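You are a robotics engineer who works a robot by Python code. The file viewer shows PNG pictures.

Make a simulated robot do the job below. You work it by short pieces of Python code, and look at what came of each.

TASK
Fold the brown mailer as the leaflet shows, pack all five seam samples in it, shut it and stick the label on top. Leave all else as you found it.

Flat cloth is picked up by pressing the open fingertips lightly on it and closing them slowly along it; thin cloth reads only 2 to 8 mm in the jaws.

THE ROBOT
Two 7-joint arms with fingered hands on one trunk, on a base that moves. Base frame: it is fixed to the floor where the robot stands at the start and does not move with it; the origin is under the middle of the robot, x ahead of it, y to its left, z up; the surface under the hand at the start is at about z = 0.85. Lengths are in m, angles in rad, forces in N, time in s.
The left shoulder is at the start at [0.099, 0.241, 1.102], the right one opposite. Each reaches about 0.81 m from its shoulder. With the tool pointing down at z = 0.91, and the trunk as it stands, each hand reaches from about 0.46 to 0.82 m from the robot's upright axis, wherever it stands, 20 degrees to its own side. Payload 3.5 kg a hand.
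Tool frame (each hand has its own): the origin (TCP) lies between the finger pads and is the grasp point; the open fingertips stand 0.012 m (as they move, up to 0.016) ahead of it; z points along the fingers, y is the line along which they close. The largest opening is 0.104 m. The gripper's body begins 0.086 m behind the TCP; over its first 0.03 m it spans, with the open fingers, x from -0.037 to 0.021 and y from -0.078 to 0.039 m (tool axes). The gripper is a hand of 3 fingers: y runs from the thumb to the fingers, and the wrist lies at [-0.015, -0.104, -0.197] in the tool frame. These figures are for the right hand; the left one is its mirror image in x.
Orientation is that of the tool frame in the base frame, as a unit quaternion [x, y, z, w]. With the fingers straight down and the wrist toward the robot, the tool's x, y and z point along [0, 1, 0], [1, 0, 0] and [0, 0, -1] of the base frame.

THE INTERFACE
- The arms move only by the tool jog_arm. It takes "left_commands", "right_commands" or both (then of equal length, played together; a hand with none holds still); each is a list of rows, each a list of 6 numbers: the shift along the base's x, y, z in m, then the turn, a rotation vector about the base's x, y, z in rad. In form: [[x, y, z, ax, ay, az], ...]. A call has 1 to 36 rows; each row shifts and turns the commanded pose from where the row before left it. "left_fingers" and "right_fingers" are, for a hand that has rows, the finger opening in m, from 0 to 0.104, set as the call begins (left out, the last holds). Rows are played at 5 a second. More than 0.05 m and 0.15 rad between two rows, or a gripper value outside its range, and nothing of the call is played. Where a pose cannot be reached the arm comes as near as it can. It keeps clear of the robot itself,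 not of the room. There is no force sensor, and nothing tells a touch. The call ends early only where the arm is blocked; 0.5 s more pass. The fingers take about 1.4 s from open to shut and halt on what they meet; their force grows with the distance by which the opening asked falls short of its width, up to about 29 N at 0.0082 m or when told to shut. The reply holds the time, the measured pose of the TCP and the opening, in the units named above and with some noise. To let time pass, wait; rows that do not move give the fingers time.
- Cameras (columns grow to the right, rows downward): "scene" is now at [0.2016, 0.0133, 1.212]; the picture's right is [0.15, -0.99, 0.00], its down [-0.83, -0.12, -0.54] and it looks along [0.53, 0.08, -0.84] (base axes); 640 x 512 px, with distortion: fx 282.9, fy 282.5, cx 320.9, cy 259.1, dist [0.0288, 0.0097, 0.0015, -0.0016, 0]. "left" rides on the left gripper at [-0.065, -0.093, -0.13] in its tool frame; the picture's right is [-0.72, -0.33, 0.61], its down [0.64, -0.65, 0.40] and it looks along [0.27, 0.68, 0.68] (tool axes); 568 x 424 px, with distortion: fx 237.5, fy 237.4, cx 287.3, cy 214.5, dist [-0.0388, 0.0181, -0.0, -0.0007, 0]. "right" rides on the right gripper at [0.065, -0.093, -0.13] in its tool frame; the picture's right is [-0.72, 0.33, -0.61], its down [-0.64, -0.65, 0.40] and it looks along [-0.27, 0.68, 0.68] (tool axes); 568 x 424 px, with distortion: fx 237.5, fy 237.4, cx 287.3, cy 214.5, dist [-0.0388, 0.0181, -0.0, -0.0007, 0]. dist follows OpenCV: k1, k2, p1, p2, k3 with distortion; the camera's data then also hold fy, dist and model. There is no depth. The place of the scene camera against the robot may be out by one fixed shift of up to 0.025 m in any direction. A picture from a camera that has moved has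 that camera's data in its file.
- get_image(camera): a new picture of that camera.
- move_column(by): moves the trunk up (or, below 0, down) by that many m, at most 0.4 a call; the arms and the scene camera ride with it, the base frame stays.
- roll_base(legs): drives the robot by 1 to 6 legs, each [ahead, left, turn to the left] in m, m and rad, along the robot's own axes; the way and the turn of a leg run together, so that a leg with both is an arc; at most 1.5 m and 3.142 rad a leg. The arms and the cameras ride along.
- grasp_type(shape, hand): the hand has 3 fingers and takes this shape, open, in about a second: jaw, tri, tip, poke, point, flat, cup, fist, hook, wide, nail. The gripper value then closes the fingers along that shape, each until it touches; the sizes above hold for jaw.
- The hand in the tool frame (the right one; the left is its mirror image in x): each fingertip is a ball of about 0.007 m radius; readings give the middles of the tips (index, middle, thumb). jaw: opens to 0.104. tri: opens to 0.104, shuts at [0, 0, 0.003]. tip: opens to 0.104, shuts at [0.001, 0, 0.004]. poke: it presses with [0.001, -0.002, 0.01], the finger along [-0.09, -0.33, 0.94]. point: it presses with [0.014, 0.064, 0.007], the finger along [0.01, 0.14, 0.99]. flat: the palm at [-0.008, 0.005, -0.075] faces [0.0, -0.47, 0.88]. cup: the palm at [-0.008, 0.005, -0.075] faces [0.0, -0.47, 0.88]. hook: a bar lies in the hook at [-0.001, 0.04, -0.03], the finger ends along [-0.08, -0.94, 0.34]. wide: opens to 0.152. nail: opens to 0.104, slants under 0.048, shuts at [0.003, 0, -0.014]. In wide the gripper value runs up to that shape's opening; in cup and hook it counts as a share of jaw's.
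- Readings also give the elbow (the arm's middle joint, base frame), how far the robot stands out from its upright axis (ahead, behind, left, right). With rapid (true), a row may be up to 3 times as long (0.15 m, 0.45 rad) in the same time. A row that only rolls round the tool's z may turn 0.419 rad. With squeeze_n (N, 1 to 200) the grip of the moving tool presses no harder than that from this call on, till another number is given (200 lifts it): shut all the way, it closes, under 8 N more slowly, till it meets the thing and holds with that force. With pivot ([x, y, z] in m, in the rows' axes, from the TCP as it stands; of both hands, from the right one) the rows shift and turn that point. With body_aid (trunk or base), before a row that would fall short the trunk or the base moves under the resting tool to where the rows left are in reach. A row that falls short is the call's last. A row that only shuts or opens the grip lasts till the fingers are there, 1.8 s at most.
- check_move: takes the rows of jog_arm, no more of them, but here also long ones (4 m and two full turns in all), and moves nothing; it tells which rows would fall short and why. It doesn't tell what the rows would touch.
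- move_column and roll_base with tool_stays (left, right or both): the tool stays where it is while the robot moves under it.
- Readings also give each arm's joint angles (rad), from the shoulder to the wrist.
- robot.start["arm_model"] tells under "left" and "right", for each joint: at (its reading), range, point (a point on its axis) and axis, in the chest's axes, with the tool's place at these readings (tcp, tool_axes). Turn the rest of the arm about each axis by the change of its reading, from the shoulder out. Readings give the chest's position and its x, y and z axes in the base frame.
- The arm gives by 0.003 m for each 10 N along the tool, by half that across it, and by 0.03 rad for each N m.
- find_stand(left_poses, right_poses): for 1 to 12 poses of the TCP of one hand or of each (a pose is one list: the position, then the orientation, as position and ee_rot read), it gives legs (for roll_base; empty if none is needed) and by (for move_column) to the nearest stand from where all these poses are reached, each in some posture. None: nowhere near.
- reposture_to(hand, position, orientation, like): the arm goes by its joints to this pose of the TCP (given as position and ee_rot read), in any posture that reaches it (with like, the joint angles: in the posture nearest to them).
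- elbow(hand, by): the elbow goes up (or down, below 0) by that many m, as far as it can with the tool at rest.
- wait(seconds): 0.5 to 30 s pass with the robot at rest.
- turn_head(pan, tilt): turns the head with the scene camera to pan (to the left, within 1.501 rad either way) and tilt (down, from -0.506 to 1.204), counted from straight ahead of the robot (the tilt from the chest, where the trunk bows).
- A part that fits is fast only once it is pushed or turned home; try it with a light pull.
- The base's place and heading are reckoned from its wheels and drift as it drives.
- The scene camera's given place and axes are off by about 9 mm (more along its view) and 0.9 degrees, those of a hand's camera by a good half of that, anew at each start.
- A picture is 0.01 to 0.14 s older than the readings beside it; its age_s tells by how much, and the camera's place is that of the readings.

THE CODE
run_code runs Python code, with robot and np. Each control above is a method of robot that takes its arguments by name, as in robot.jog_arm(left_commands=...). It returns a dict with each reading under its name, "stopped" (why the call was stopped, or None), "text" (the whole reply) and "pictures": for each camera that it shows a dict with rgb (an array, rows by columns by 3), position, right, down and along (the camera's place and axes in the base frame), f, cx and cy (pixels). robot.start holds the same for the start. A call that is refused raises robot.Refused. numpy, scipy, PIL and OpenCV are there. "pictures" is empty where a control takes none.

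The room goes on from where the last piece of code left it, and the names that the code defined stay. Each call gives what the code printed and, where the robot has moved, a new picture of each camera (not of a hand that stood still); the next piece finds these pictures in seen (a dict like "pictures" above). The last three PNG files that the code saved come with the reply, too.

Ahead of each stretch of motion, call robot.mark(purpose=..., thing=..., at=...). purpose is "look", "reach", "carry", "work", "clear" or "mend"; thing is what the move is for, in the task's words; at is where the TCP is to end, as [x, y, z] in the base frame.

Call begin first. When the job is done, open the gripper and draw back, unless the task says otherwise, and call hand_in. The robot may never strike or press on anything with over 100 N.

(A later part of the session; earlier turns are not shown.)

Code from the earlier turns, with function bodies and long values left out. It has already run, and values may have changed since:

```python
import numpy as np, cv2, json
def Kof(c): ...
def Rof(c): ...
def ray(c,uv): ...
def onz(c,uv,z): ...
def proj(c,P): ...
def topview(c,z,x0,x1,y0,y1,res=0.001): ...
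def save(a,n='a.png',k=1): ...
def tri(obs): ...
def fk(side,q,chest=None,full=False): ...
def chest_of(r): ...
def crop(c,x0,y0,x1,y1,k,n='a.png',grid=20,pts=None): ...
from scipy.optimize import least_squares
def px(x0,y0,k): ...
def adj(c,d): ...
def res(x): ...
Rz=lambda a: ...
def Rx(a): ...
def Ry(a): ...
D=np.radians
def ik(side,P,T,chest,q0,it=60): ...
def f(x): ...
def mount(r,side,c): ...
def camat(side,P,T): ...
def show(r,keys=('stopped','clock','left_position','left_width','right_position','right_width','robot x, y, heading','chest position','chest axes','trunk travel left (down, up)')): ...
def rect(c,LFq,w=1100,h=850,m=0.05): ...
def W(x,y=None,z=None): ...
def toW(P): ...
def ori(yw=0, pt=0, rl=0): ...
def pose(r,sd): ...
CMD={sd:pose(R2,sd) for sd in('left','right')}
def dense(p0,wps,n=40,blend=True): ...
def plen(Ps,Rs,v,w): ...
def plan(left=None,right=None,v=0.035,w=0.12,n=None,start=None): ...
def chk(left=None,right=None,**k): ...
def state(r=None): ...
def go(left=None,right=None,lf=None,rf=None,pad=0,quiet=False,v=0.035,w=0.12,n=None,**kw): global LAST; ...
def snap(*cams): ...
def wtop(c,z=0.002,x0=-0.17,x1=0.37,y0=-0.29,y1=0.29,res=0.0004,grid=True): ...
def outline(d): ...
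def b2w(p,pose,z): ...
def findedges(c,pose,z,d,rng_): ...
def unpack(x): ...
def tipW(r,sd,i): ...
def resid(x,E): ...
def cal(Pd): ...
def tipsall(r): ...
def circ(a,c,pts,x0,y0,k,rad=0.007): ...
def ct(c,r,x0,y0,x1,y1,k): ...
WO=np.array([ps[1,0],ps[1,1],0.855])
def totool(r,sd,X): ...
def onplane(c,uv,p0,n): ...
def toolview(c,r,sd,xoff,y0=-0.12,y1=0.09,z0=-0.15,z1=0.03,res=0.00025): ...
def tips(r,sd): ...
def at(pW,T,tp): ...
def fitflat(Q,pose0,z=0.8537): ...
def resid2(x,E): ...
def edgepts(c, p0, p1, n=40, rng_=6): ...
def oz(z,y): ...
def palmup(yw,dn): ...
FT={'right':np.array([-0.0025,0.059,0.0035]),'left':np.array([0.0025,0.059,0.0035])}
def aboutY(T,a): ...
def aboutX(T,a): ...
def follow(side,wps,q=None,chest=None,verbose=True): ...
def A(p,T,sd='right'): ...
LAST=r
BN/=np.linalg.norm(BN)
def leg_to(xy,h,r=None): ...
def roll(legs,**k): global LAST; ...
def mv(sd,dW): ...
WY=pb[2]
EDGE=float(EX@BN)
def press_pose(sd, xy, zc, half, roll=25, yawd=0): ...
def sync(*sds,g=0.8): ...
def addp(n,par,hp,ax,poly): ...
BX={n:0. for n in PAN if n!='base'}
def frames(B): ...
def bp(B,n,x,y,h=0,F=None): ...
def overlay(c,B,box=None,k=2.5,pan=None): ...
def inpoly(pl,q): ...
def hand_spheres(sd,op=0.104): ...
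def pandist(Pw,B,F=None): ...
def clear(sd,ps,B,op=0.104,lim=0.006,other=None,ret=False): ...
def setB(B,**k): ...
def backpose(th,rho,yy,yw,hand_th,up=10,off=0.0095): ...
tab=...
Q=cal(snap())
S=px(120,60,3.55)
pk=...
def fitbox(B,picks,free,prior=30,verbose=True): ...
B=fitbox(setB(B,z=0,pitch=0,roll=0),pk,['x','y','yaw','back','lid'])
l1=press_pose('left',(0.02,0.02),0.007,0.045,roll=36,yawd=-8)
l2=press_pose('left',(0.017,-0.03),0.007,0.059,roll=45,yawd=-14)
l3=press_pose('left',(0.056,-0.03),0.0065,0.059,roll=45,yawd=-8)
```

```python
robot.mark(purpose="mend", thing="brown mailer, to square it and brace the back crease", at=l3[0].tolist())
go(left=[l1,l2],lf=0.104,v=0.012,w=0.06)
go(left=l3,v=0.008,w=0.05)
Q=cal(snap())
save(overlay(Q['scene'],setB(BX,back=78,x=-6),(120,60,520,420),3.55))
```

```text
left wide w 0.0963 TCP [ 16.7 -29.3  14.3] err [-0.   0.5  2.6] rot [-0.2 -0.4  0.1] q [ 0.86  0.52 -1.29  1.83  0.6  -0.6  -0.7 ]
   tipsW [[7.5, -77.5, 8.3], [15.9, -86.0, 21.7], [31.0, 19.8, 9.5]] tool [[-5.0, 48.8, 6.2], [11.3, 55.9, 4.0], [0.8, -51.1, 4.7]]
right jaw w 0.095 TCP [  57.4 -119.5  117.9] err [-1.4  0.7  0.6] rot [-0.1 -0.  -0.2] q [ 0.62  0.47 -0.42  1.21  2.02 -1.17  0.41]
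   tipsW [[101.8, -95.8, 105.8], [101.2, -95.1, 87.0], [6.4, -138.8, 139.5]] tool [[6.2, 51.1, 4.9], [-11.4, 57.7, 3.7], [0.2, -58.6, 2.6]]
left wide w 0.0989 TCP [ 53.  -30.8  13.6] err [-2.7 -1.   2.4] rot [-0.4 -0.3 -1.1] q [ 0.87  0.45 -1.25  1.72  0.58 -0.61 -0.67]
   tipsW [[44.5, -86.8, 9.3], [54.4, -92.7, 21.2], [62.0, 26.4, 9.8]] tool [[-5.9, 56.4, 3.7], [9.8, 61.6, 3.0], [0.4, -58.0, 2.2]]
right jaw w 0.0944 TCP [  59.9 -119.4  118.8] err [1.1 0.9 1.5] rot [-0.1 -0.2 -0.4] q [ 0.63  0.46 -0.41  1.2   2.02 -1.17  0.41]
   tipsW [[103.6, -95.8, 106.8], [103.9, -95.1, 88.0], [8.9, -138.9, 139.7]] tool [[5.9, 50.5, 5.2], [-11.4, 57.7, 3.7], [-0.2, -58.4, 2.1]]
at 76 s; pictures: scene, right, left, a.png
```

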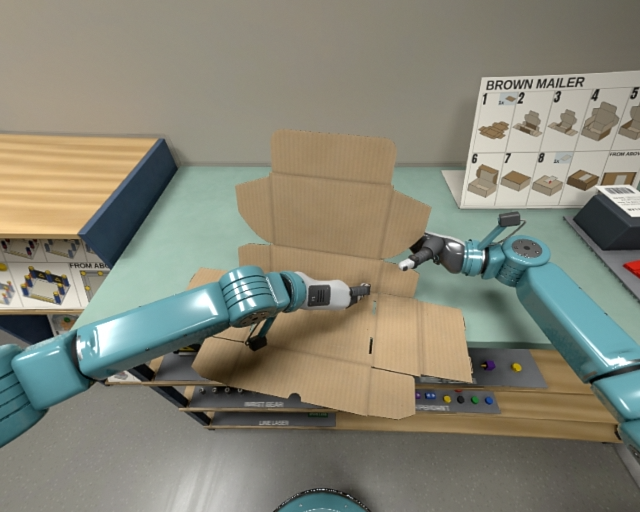

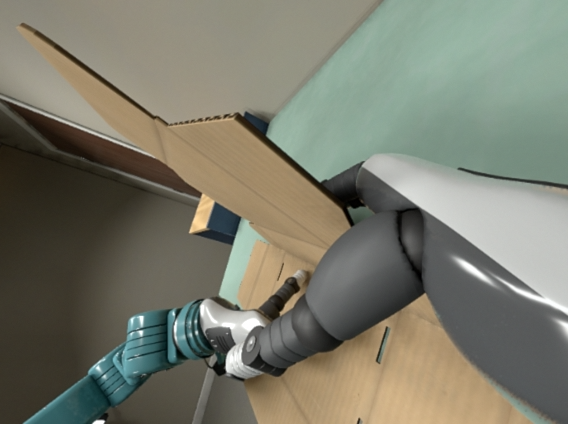

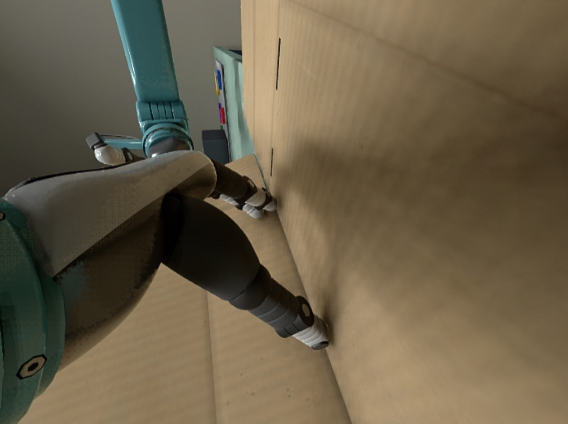

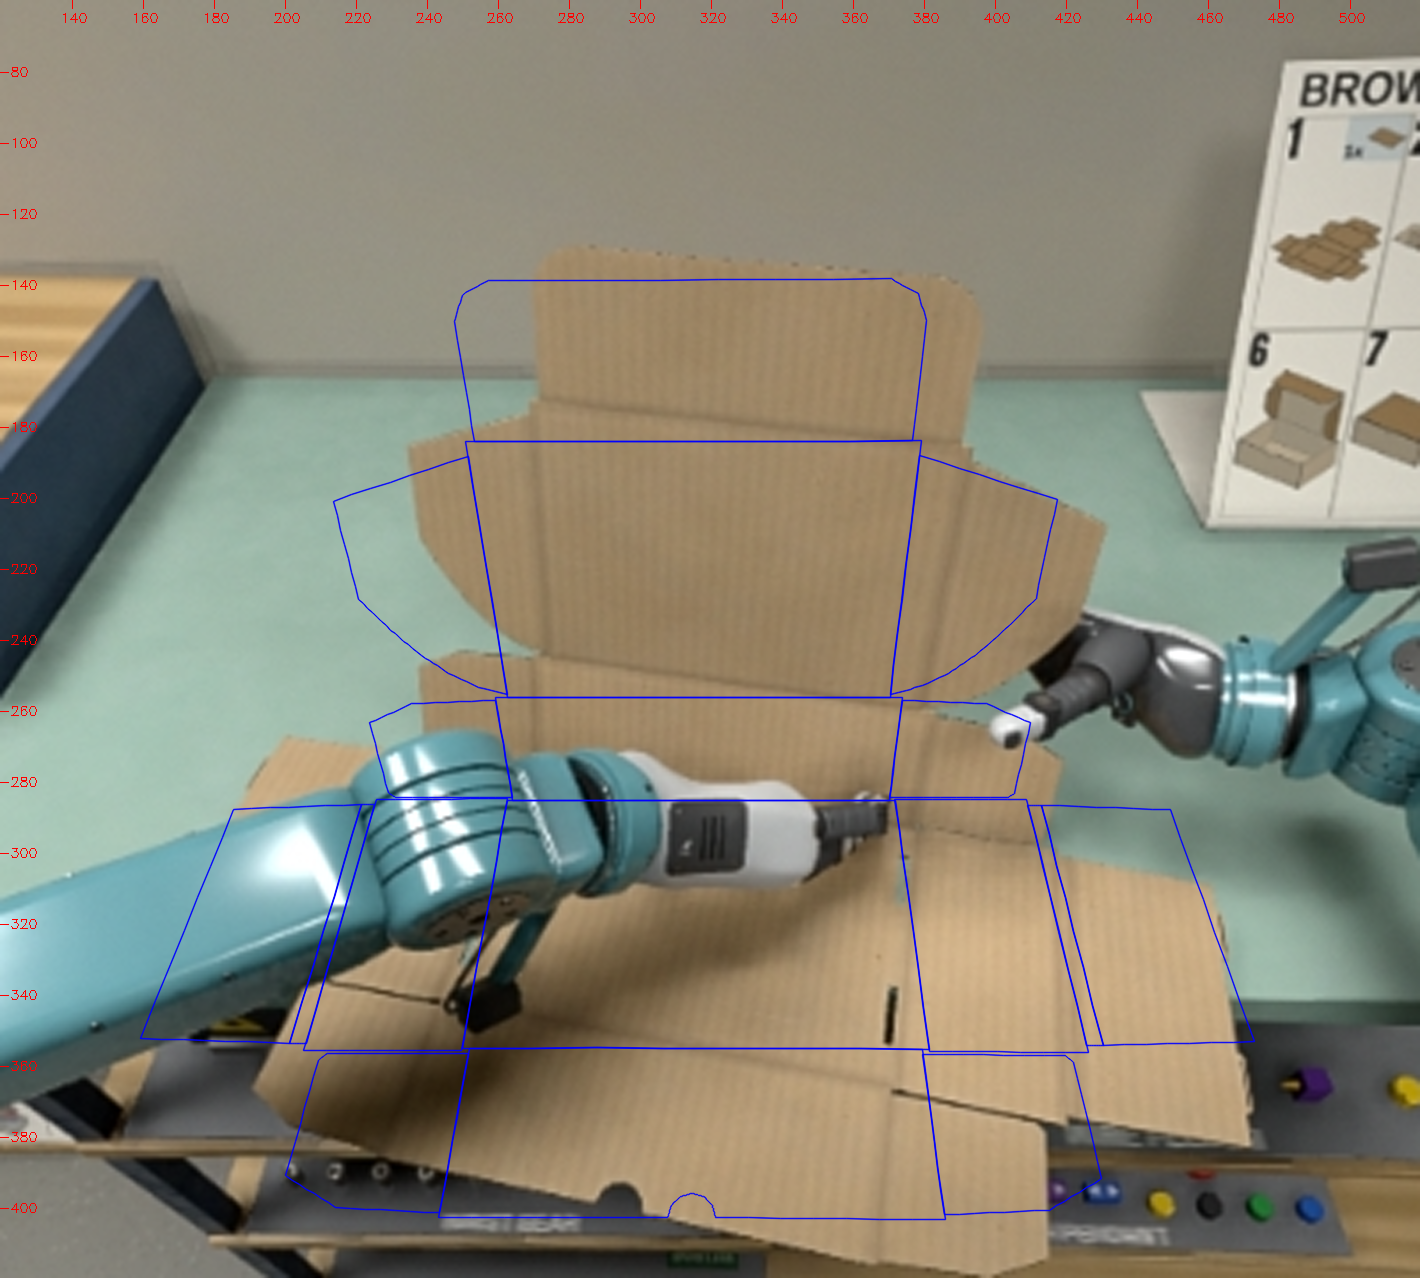

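```python
cs=Q['scene']; cl=Q['left']; cr=Q['right']
pk=[(cs,'base',40,-110,S(902,879)),(cs,'base',-40,-110,S(891,1016)),(cs,'innerR',-70,-278,S(1251,1145)),(cs,'innerR',70,-278,S(1212,886)),(cs,'innerL',70,278,S(284,737)),
 (cs,'wingR',271,-174.7,S(1106,523)),(cs,'wingL',271,174.7,S(408,447)),(cs,'lid',301,-106,S(972,447)),(cs,'lid',301,106,S(530,403)),(cs,'earBR',135,-186.5,S(1062,757)),(cs,'earBL',135,186.5,S(418,665)),(cs,'lid',153,106,S(541,655)),
 (cr,'wingR',271,-174.7,(236,114)),(cr,'lid',301,-106,(157,119)),(cr,'base',40,-110,(383,346))]
B=fitbox(B,pk,['x','y','yaw','back','lid'])
def inbox(Pb,B,n='base'):
    R_,t_=frames(B)[n]; return ((toW(Pb)-t_)@R_*1000).round(1)
print(inbox(tipsall(LAST)[:3],B),inbox(tipsall(LAST)[:3],B,'back'),inbox(tipsall(LAST)[3:],B,'lid'),sep='\n')
print(clear('right',pose(LAST,'right'),B),clear('left',pose(LAST,'left'),B))
save(np.vstack([overlay(Q['scene'],B,(120,110,520,450),2.84),overlay(Q['right'],B,None,2)]))
```

```text
{'x': -3.8, 'y': 2.4, 'yaw': -10.7, 'back': 66.7, 'lid': 9.0} res [[-0.6, 0.3], [-0.7, -0.7], [-0.9, -0.6], [-1.1, -0.4], [0.4, 1.0], [-1.0, 1.1], [0.9, 0.7], [-1.4, 1.2], [1.1, 0.8], [-0.3, 0.6], [1.0, 0.8], [2.7, 0.9], [-8.5, -3.6], [-2.1, -4.2], [-1.7, 0.6]]
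[[ 64.  -78.7   7.1]
 [ 74.9 -82.7  19. ]
 [ 60.2  35.8   7.6]]
[[ 77.8 -78.7  13.8]
 [ 93.  -82.7   8.5]
 [ 76.7  35.8  17.5]]
[[ 190.1  -76.5   -8.5]
 [ 172.   -75.8  -13.3]
 [ 201.  -136.5   82. ]]
[('lid', 'midT', 5.6)] [('base', 'thT', -0.1), ('back', 'midT', 0.7), ('bench', 'thT', 2.1)]
at 76 s; pictures: a.png
```

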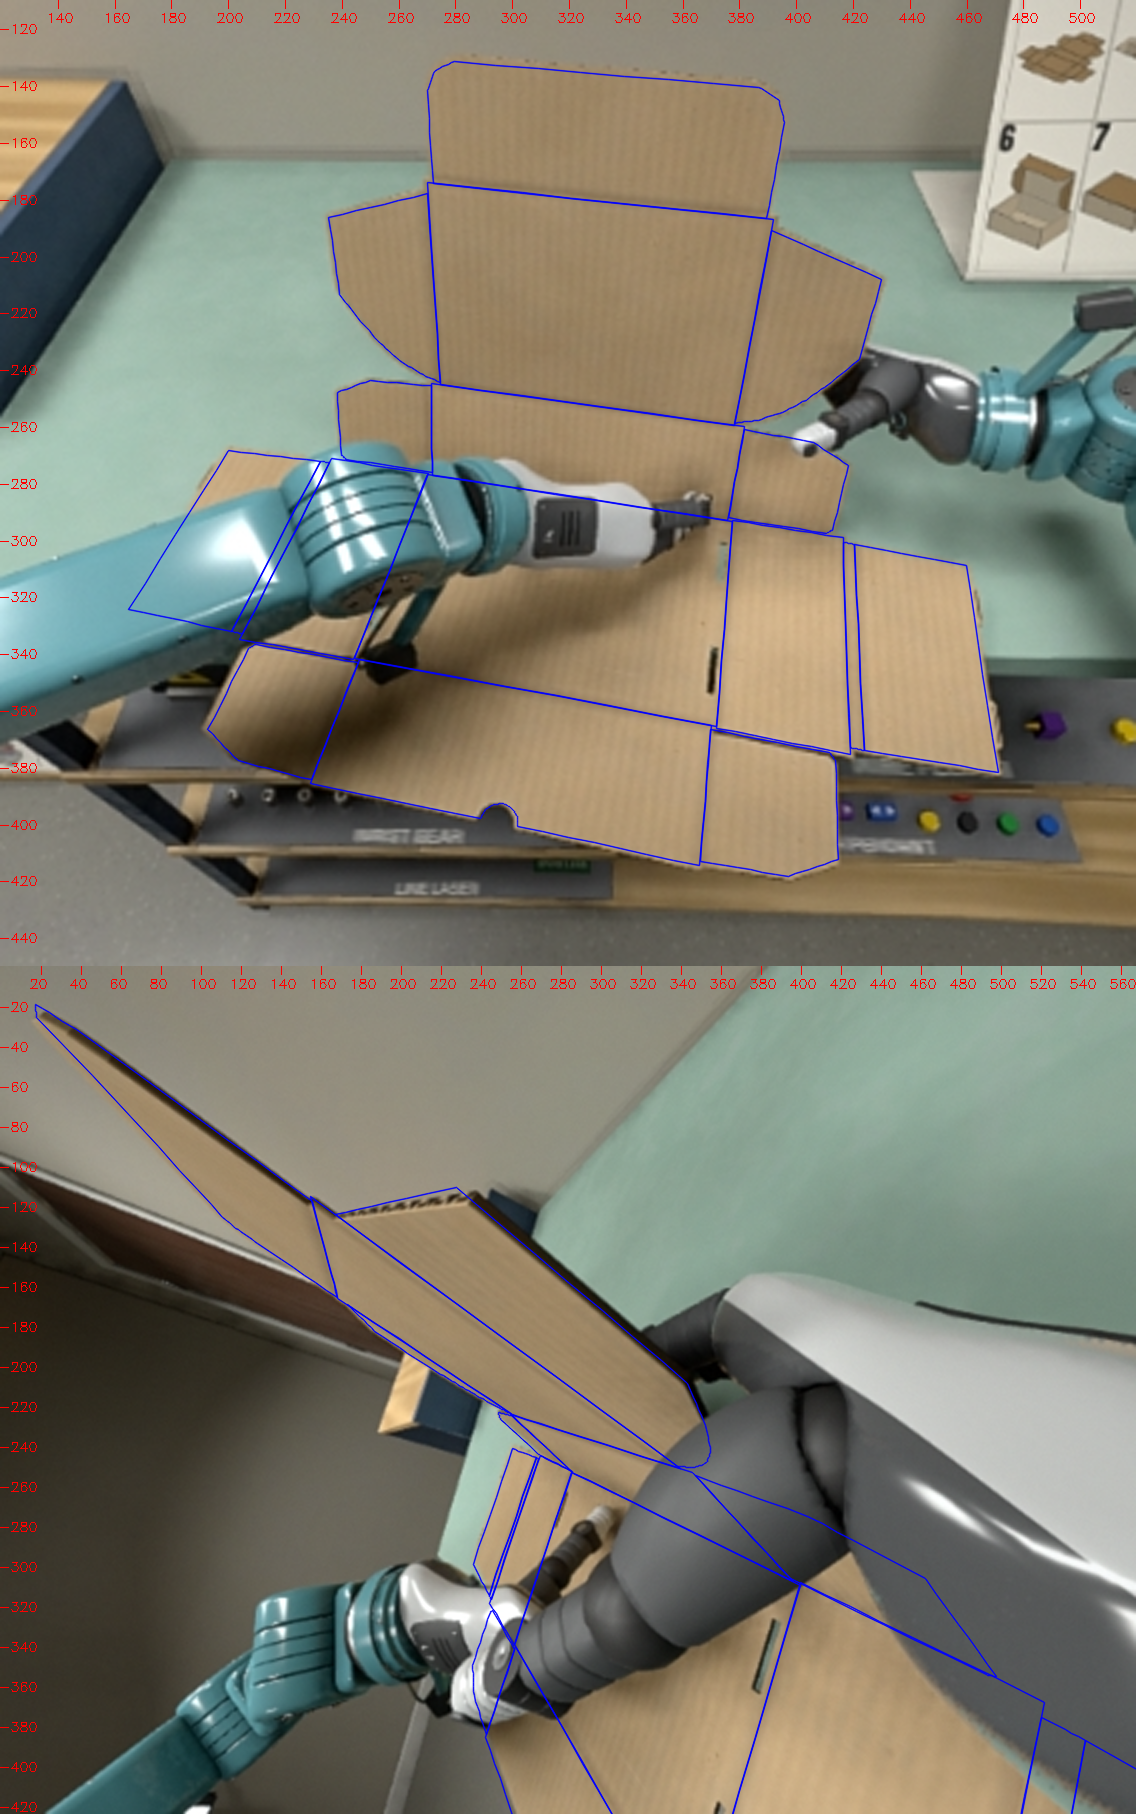

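```python
def rebase(B):
    global WY
    WO[:2]=W(B['x']/1000,B['y']/1000,0)[:2]; WY=WY+D(B['yaw']); return setB(B,x=0.,y=0.,yaw=0.)
_pd=pandist
def pandist(Pw,B,F=None):
    out=_pd(Pw,B,F); nb=W(Pw)@BN-EDGE
    out['bench']=np.hypot(np.clip(-nb,0,None),np.clip(Pw[:,2],0,None)+np.clip(-0.03-Pw[:,2],0,None)); return out
B=rebase(B)
def lidpush(B,fx,fy,hand_th,yw,up,off=0.0095): return at(bp(B,'lid',fx,fy,-off*1000),aboutY(palmup(yw,-up),-hand_th),FT['right'])
seqB=[(setB(B,back=b,x=15*(b-67)/45,lid=8),fx,-76,h,yw,up) for b,fx,h,yw,up in((80,176,76,98,20),(95,172,84,98,20),(112,170,92,98,20))]
for q_ in seqB: print(clear('right',lidpush(*q_),q_[0],other=(CMD['left'],0.104)),clear('left',pose(LAST,'left'),q_[0]))
chk(right=[lidpush(*q_) for q_ in seqB]); follow('right',[lidpush(*q_) for q_ in seqB]); print(toW(CMD['right'][0]),toW(lidpush(*seqB[0])[0]))
```

```text
[('lid', 'midT', -1.3), ('wingR', 'palm0', -6.5)] [('base', 'thT', -0.1), ('back', 'midT', 0.7), ('bench', 'thT', 2.1)]
[('back', 'midT', 5.3), ('lid', 'midT', -2.2), ('wingR', 'palm0', -3.1)] [('base', 'thT', -0.1), ('back', 'midT', 0.7), ('bench', 'thT', 2.1)]
[('back', 'mid0', 3.4), ('lid', 'midT', -3.5), ('earBR', 'palm0', 6.0), ('wingR', 'palm0', 0.2)] [('base', 'thT', -0.1), ('back', 'midT', -0.2), ('bench', 'thT', 2.1)]
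every row is in reach
right fingertips at the last pose, as now bent (base frame): [[0.491, 0.083, 0.954], [0.499, 0.078, 0.937], [0.385, 0.107, 0.95]]
[ 0.4   0.58 -0.41  1.65  1.82 -0.81  0.56] 0.0 elbow [-0.22 -0.45  0.13] wrist [ 0.03 -0.32  0.14]
[ 0.3   0.57 -0.36  1.72  1.82 -0.76  0.4 ] 0.0 elbow [-0.24 -0.46  0.12] wrist [ 0.   -0.32  0.13]
[ 0.19  0.54 -0.32  1.76  1.83 -0.74  0.19] 0.0001 elbow [-0.27 -0.45  0.11] wrist [-0.02 -0.32  0.11]
[ 0.0843 -0.1089  0.1173] [ 0.0528 -0.0989  0.1194]
at 79 s; pictures: scene
```

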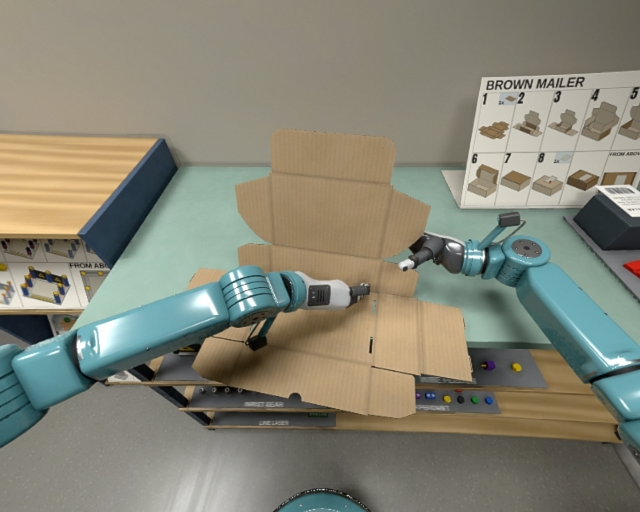

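```python
seqB=[(setB(B,back=b,x=15*(b-67)/45,lid=8),fx,-75,h,yw,up) for b,fx,h,yw,up in((80,177,76,95,31),(95,173,85,94,30),(112,171,94,92,28))]
for q_ in seqB: print(clear('right',lidpush(*q_),q_[0],other=(CMD['left'],0.104)))
robot.mark(purpose="work", thing="brown mailer's back wall", at=lidpush(*seqB[-1])[0].tolist())
go(right=[lidpush(*q_) for q_ in seqB],v=0.011,w=0.07)
Q=cal(snap())
save(np.vstack([overlay(Q['scene'],seqB[-1][0],(120,110,520,450),2.84),overlay(Q['right'],seqB[-1][0],None,2)]))
```

```text
[('lid', 'midT', -1.3)]
[('lid', 'midT', -2.1), ('earBR', 'palm0', 5.2)]
[('back', 'mid0', 3.7), ('lid', 'midT', -3.2), ('earBR', 'palm0', -2.7), ('wingR', 'mid1', 5.2)]
left wide w 0.1035 TCP [ 62.7 -20.1  11.3] err [-1.8  0.5  0.1] rot [ 0.2 -0.1 -0.7] q [ 0.87  0.45 -1.25  1.71  0.57 -0.62 -0.66]
   tipsW [[64.8, -77.2, 8.0], [75.3, -79.7, 17.2], [60.7, 38.3, 9.1]] tool [[-5.1, 57.0, 2.4], [8.6, 60.5, 3.2], [1.4, -58.4, 1.6]]
right jaw w 0.0948 TCP [  11.2 -102.9   95.5] err [0.4 2.7 1.5] rot [ 0.2 -0.2 -0.2] q [ 0.28  0.46 -0.28  1.55  2.01 -0.99 -0.04]
   tipsW [[50.4, -75.4, 103.2], [61.2, -73.1, 86.8], [-41.4, -128.3, 92.2]] tool [[5.6, 47.9, 5.7], [-11.4, 57.7, 3.7], [-0.2, -58.4, 2.1]]
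at 84 s; pictures: scene, right, a.png
```

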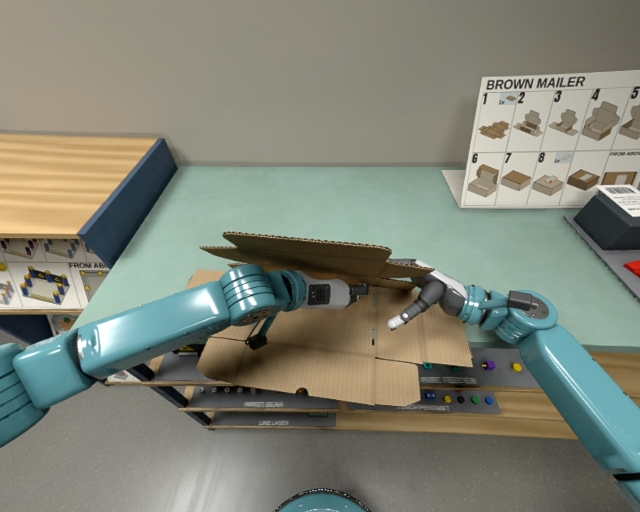

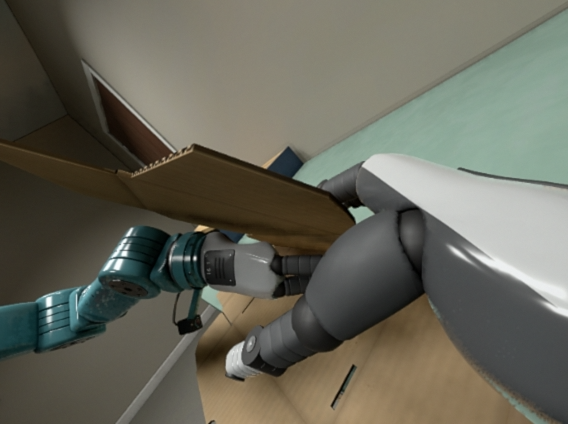

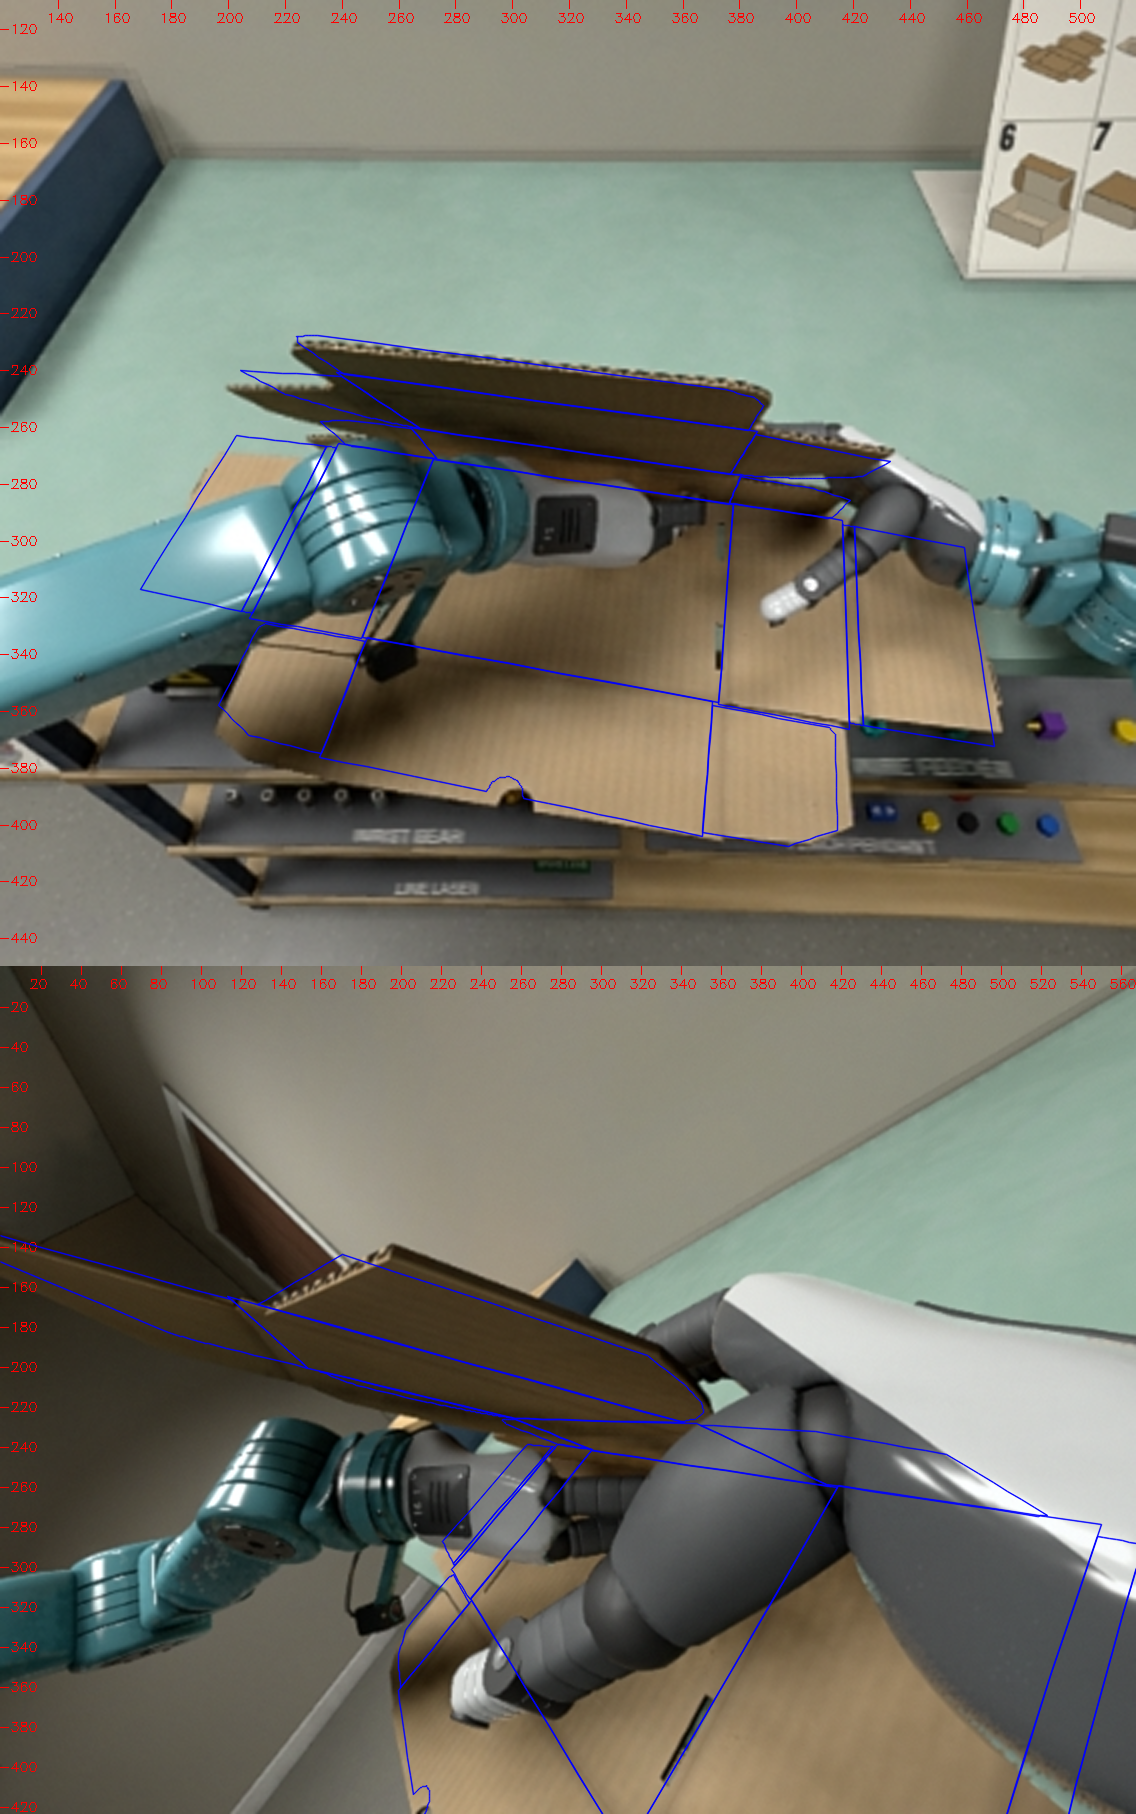

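```python
Qb=Q
rel=[lidpush(setB(B,back=95,x=12,lid=0),176,-80,85,94,30),lidpush(setB(B,back=78,x=12,lid=0),180,-105,74,92,28)]
robot.mark(purpose="clear", thing="brown mailer's back wall", at=rel[-1][0].tolist())
go(right=rel,v=0.02,w=0.1)
Q=cal(snap())
save(np.vstack([overlay(Q['scene'],setB(B,back=92,lid=2,x=10,yaw=3),(120,110,520,450),3.55)]))
save(Q['left']['rgb'],'b.png',2.5)
```

```text
left wide w 0.103 TCP [ 65.8 -19.4  13.4] err [1.4 1.2 2.2] rot [ 0.1 -0.1 -0.2] q [ 0.87  0.44 -1.24  1.71  0.56 -0.62 -0.65]
   tipsW [[68.5, -76.9, 9.2], [80.6, -77.1, 20.1], [63.3, 39.0, 11.1]] tool [[-5.9, 57.4, 3.1], [10.3, 58.9, 3.9], [1.4, -58.4, 1.6]]
right jaw w 0.0948 TCP [  69.5 -135.5  120.8] err [-1.9  0.1  1.5] rot [ 0.1 -0.2 -0.1] q [ 0.48  0.52 -0.32  1.36  2.07 -1.09  0.32]
   tipsW [[110.5, -107.9, 113.6], [113.6, -105.0, 96.0], [19.1, -161.1, 135.8]] tool [[5.1, 49.4, 4.9], [-10.8, 57.9, 4.3], [-0.2, -58.4, 2.1]]
at 89 s; pictures: scene, right, a.png, b.png
```

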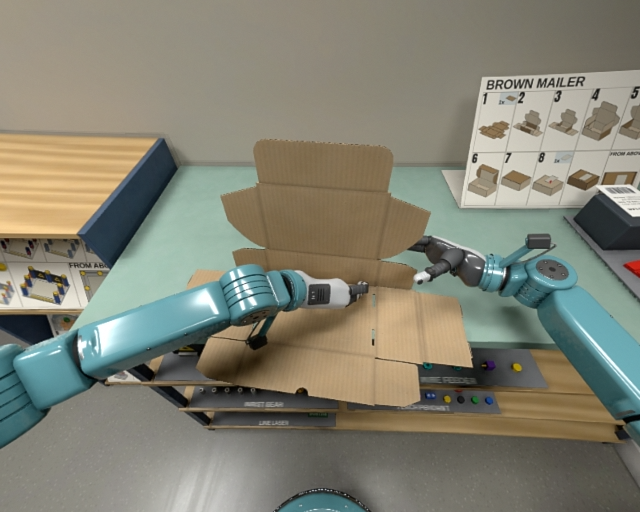

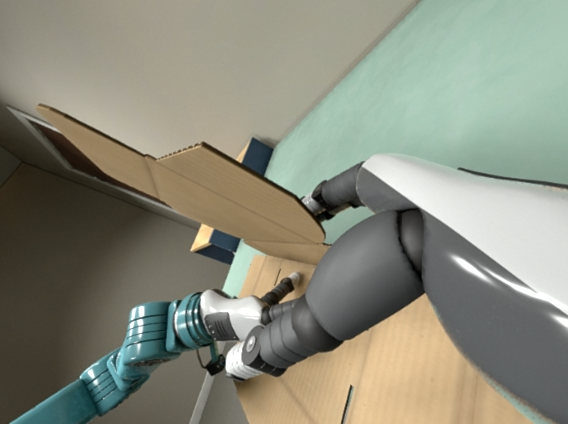

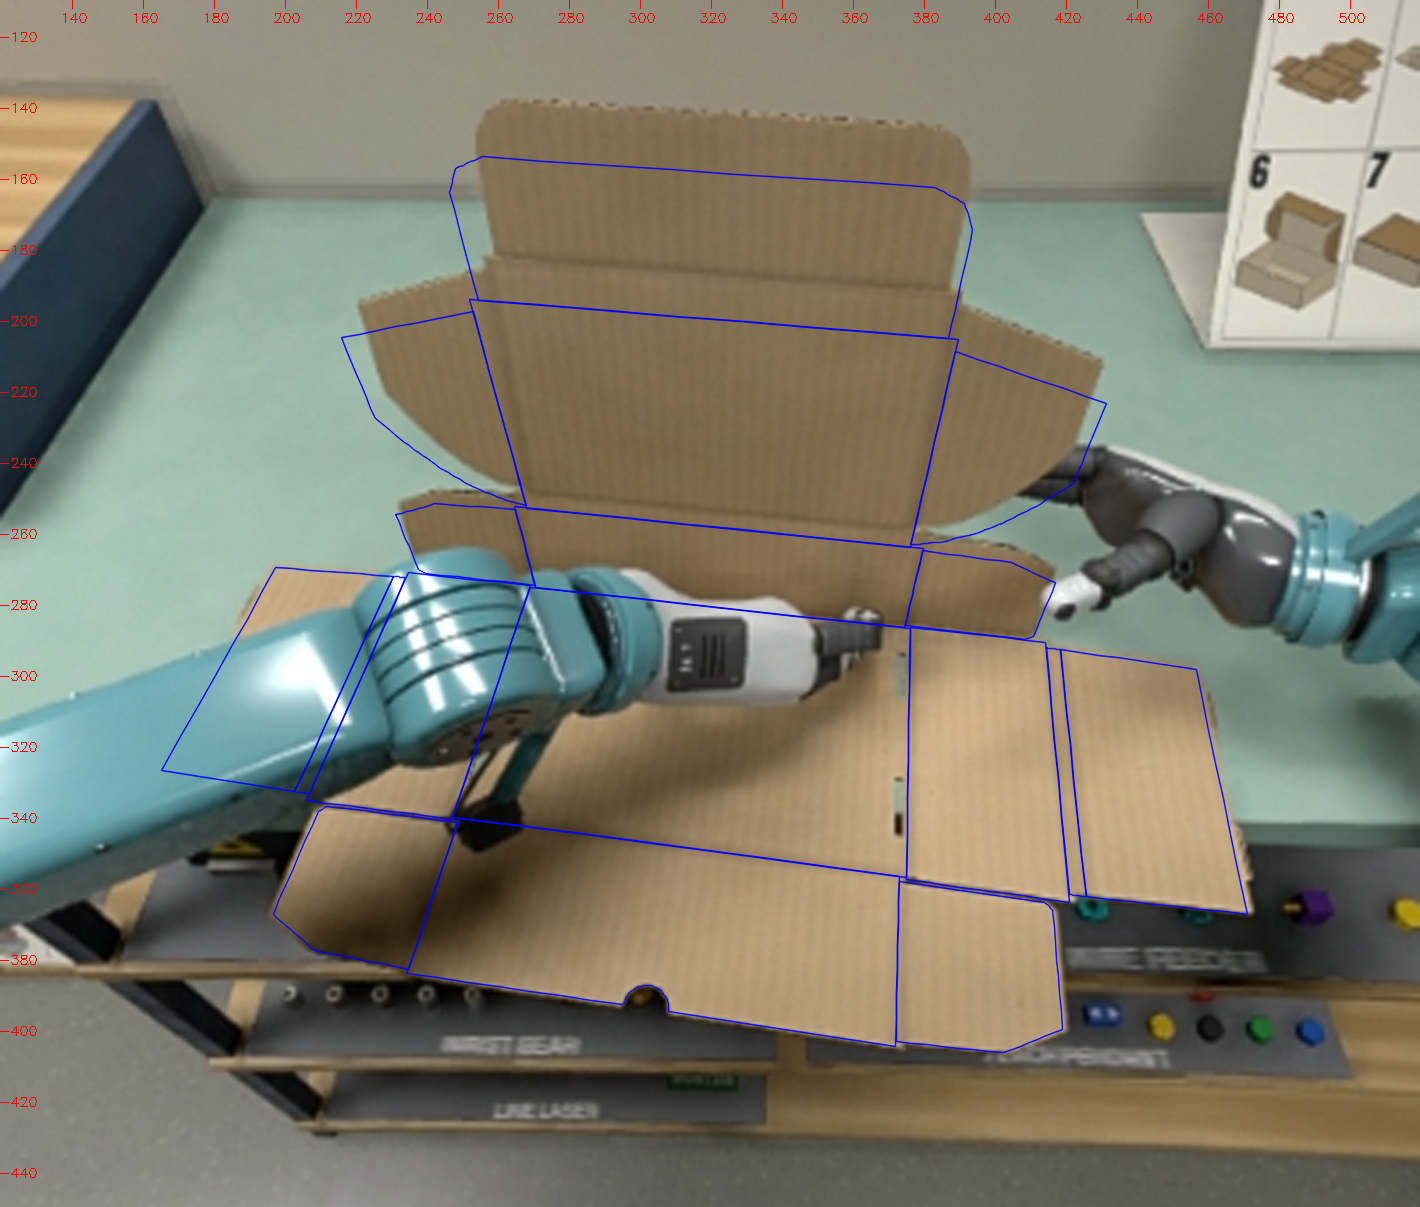

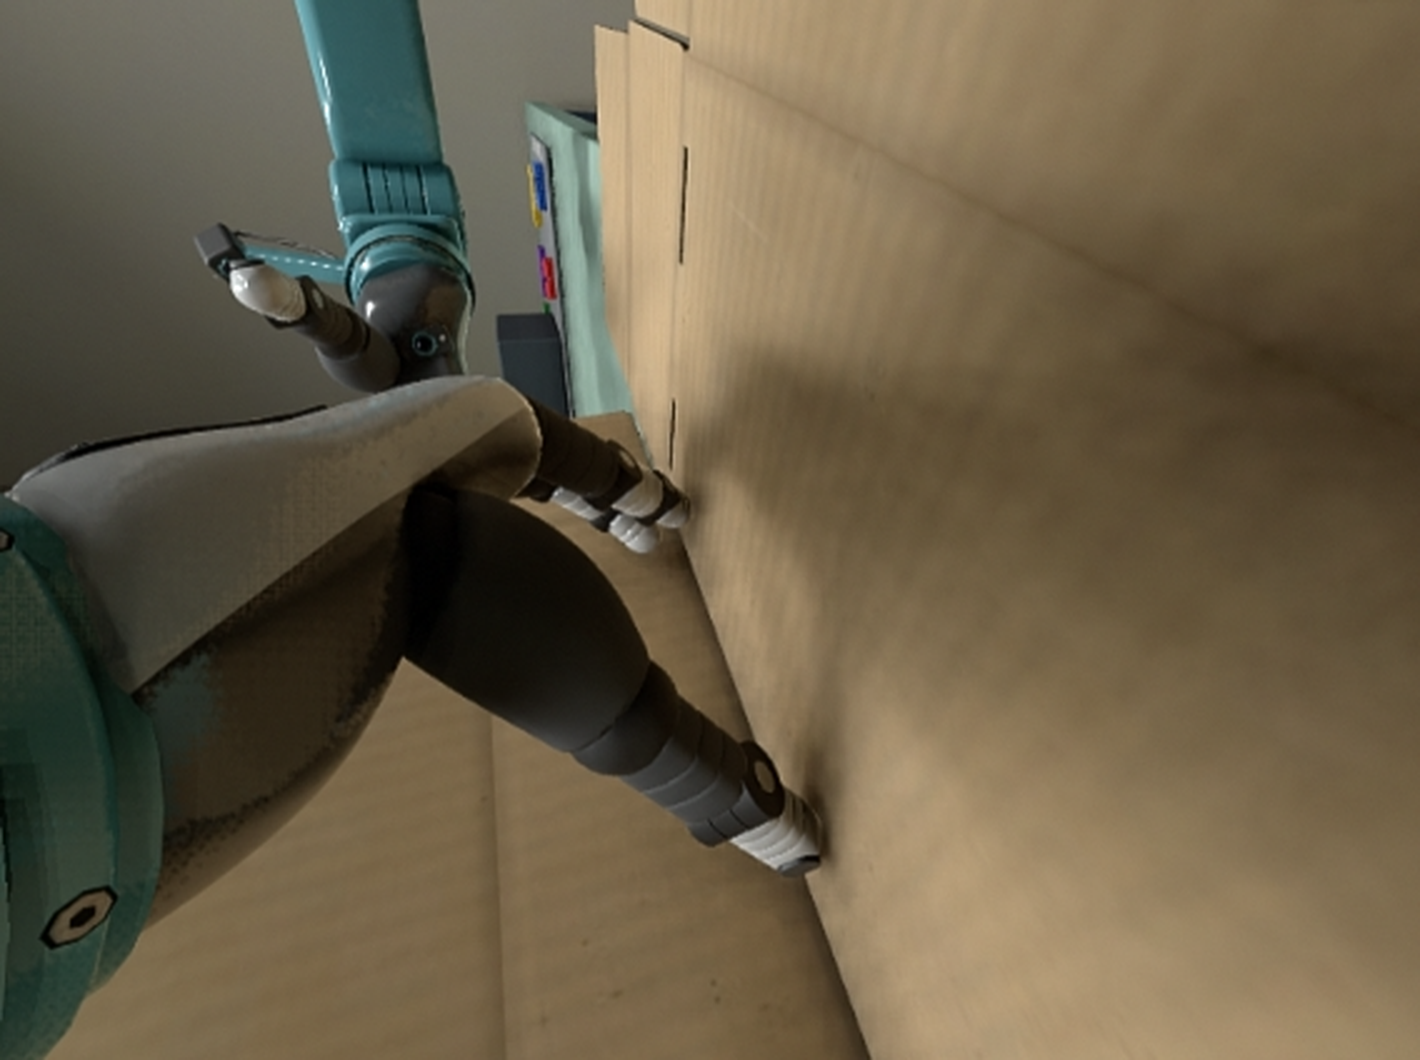

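```python
cs=Q['scene']; cr=Q['right']; S=px(120,110,3.55)
pk=[(cs,'base',40,-110,S(902,674)),(cs,'base',-40,-110,S(899,806)),(cs,'innerR',-70,-278,S(1250,914)),(cs,'innerR',70,-278,S(1198,669)),(cs,'innerL',70,278,S(272,568)),(cs,'front',-153,-113,S(897,1047)),
 (cs,'wingR',271,-174.7,S(1103,361)),(cs,'wingL',271,174.7,S(358,302)),(cs,'lid',301,-106,S(962,292)),(cs,'lid',301,106,S(484,257)),(cs,'earBL',135,186.5,S(398,501)),(cs,'lid',153,106,S(524,492)),(cs,'lid',153,-106,S(914,528)),
 (cr,'wingR',271,-174.7,(202,143)),(cr,'lid',301,-106,(146,156))]
B=fitbox(setB(B,back=86,lid=2,x=10,yaw=3),pk,['x','y','yaw','back','lid'])
print(clear('right',pose(LAST,'right'),B),inbox(tipsall(LAST)[3:],B,'lid'))
S2=px(120,110,2.84); c2=Qb['scene']
Bb=fitbox(setB(B,back=112,lid=8),[(c2,'wingL',271,174.7,S2(227,389)),(c2,'wingR',271,-174.7,S2(893,454)),(c2,'tuck',372,85,S2(312,346)),(c2,'tuck',372,-85,S2(745,386)),(c2,'earBL',135,186.5,S2(307,441)),(Qb['right'],'wingR',271,-174.7,(195,144))],['back','lid'])
save(np.vstack([overlay(Q['scene'],B,(120,110,520,450),2.84),overlay(Q['right'],B,None,2)]))
```

```text
{'x': 10.2, 'y': 0.1, 'yaw': 3.1, 'back': 83.1, 'lid': 4.7} res [[-1.2, 1.0], [-1.2, 0.4], [-0.7, -0.4], [-0.8, -0.3], [0.9, 0.1], [-0.1, -0.4], [-0.9, 1.6], [0.6, 1.3], [-1.5, 2.0], [1.0, 1.8], [0.9, 0.8], [2.3, 0.4], [-1.1, 0.7], [-3.6, -5.5], [0.0, -3.9]]
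[('lid', 'midT', 4.8), ('wingR', 'midT', 3.8)] [[ 188.2 -113.3   -7.6]
 [ 170.9 -110.5  -11.5]
 [ 206.8 -161.4   87.3]]
{'back': 114.8, 'lid': 3.7} res [[0.7, 0.5], [-1.0, 0.6], [1.8, 0.3], [-4.0, -0.1], [0.0, -0.2], [-13.9, -9.1]]
at 89 s; pictures: a.png
```

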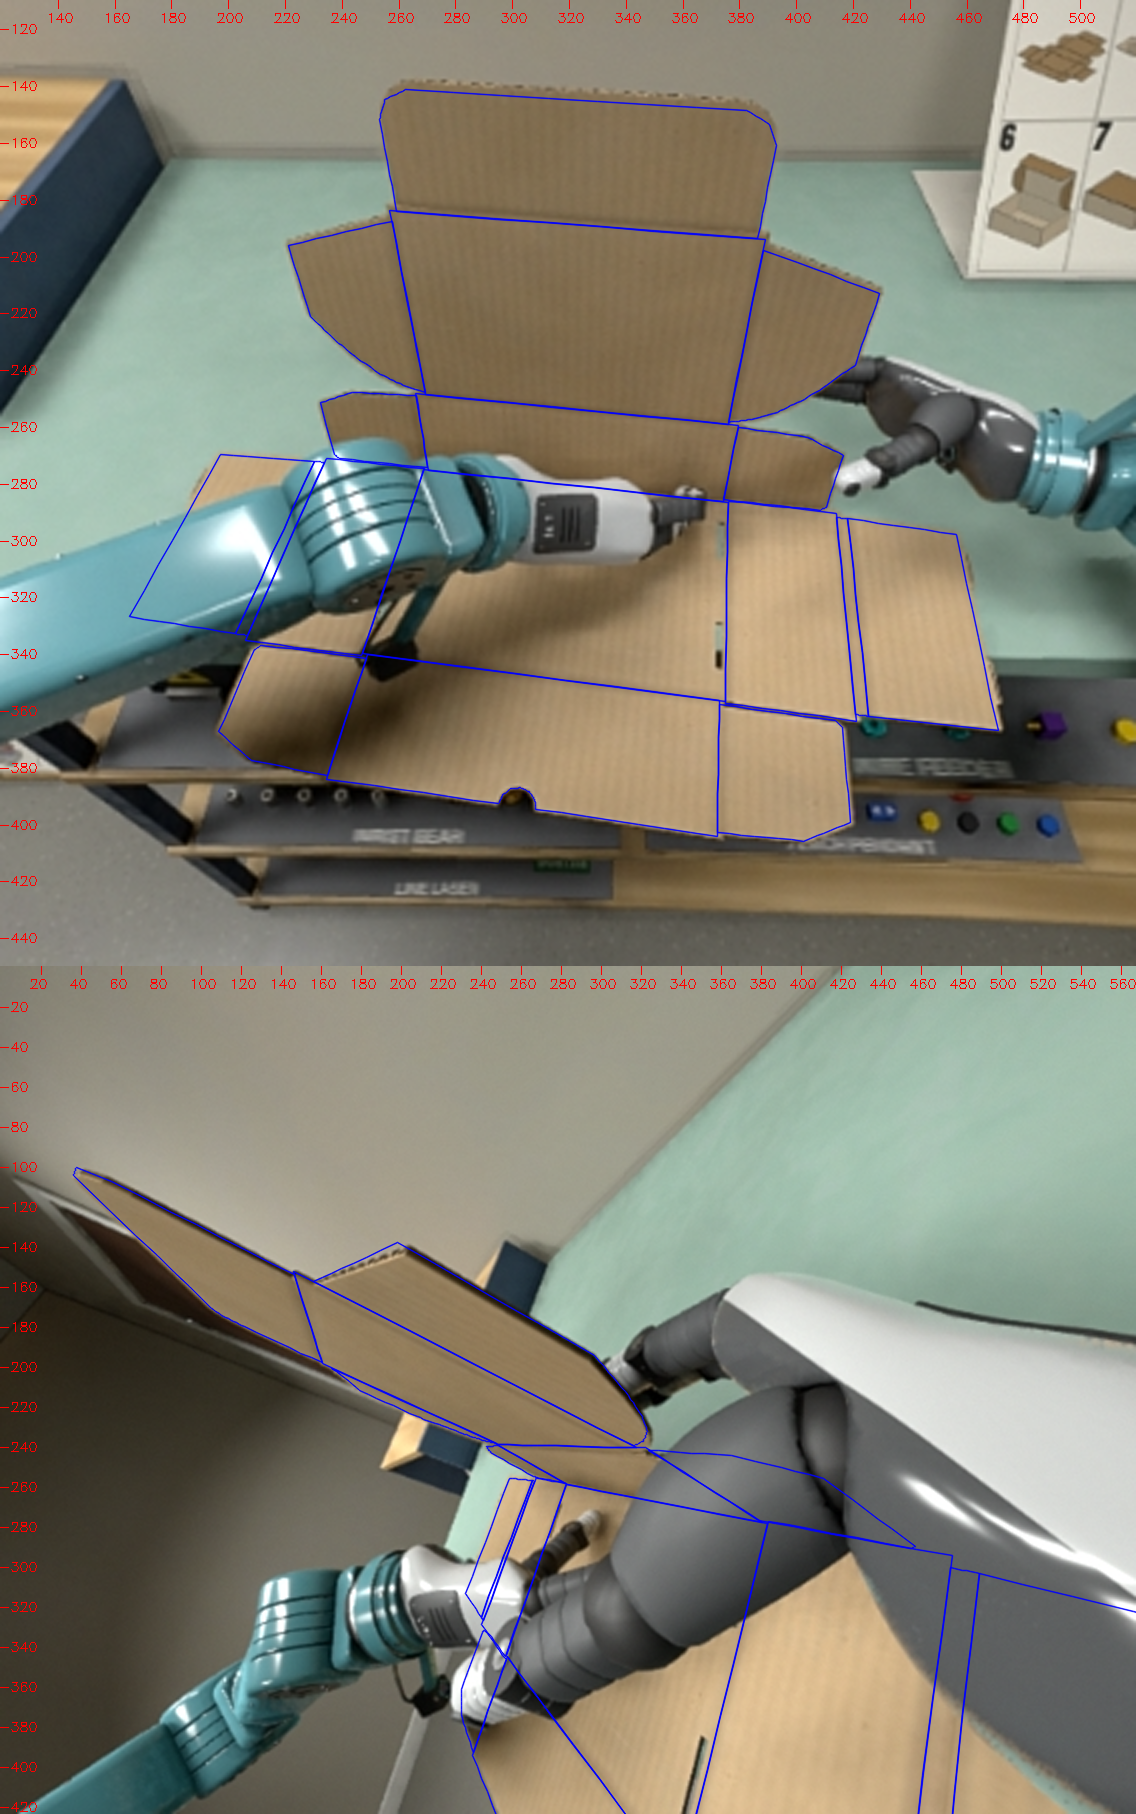

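```python
B=rebase(B)
rel=[lidpush(setB(B,back=60,lid=0),182,-118,62,88,26)]
robot.mark(purpose="clear", thing="brown mailer's back wall", at=rel[-1][0].tolist())
go(right=rel,v=0.02,w=0.1)
Q=cal(snap())
save(np.vstack([overlay(Q['scene'],B,(120,110,520,450),3.55)]))
save(overlay(Q['right'],B),'b.png')
```

```text
left wide w 0.103 TCP [ 54.3 -22.5  13.4] err [1.2 1.1 2.2] rot [ 0.1 -0.1 -0.2] q [ 0.87  0.44 -1.24  1.71  0.56 -0.62 -0.65]
   tipsW [[53.8, -80.1, 9.2], [65.8, -80.9, 20.1], [54.9, 35.9, 11.1]] tool [[-5.9, 57.4, 3.1], [10.3, 58.9, 3.9], [1.4, -58.4, 1.6]]
right jaw w 0.0948 TCP [  90.5 -145.1  115.2] err [-2.   2.   0.5] rot [ 0.  -0.1  0.2] q [ 0.62  0.47 -0.36  1.08  2.11 -1.2   0.42]
   tipsW [[138.5, -117.8, 97.5], [130.2, -115.4, 83.1], [42.9, -168.9, 139.3]] tool [[5.9, 57.6, 2.4], [-10.8, 57.9, 4.3], [-0.2, -58.4, 2.1]]
at 93 s; pictures: scene, right, a.png, b.png
```

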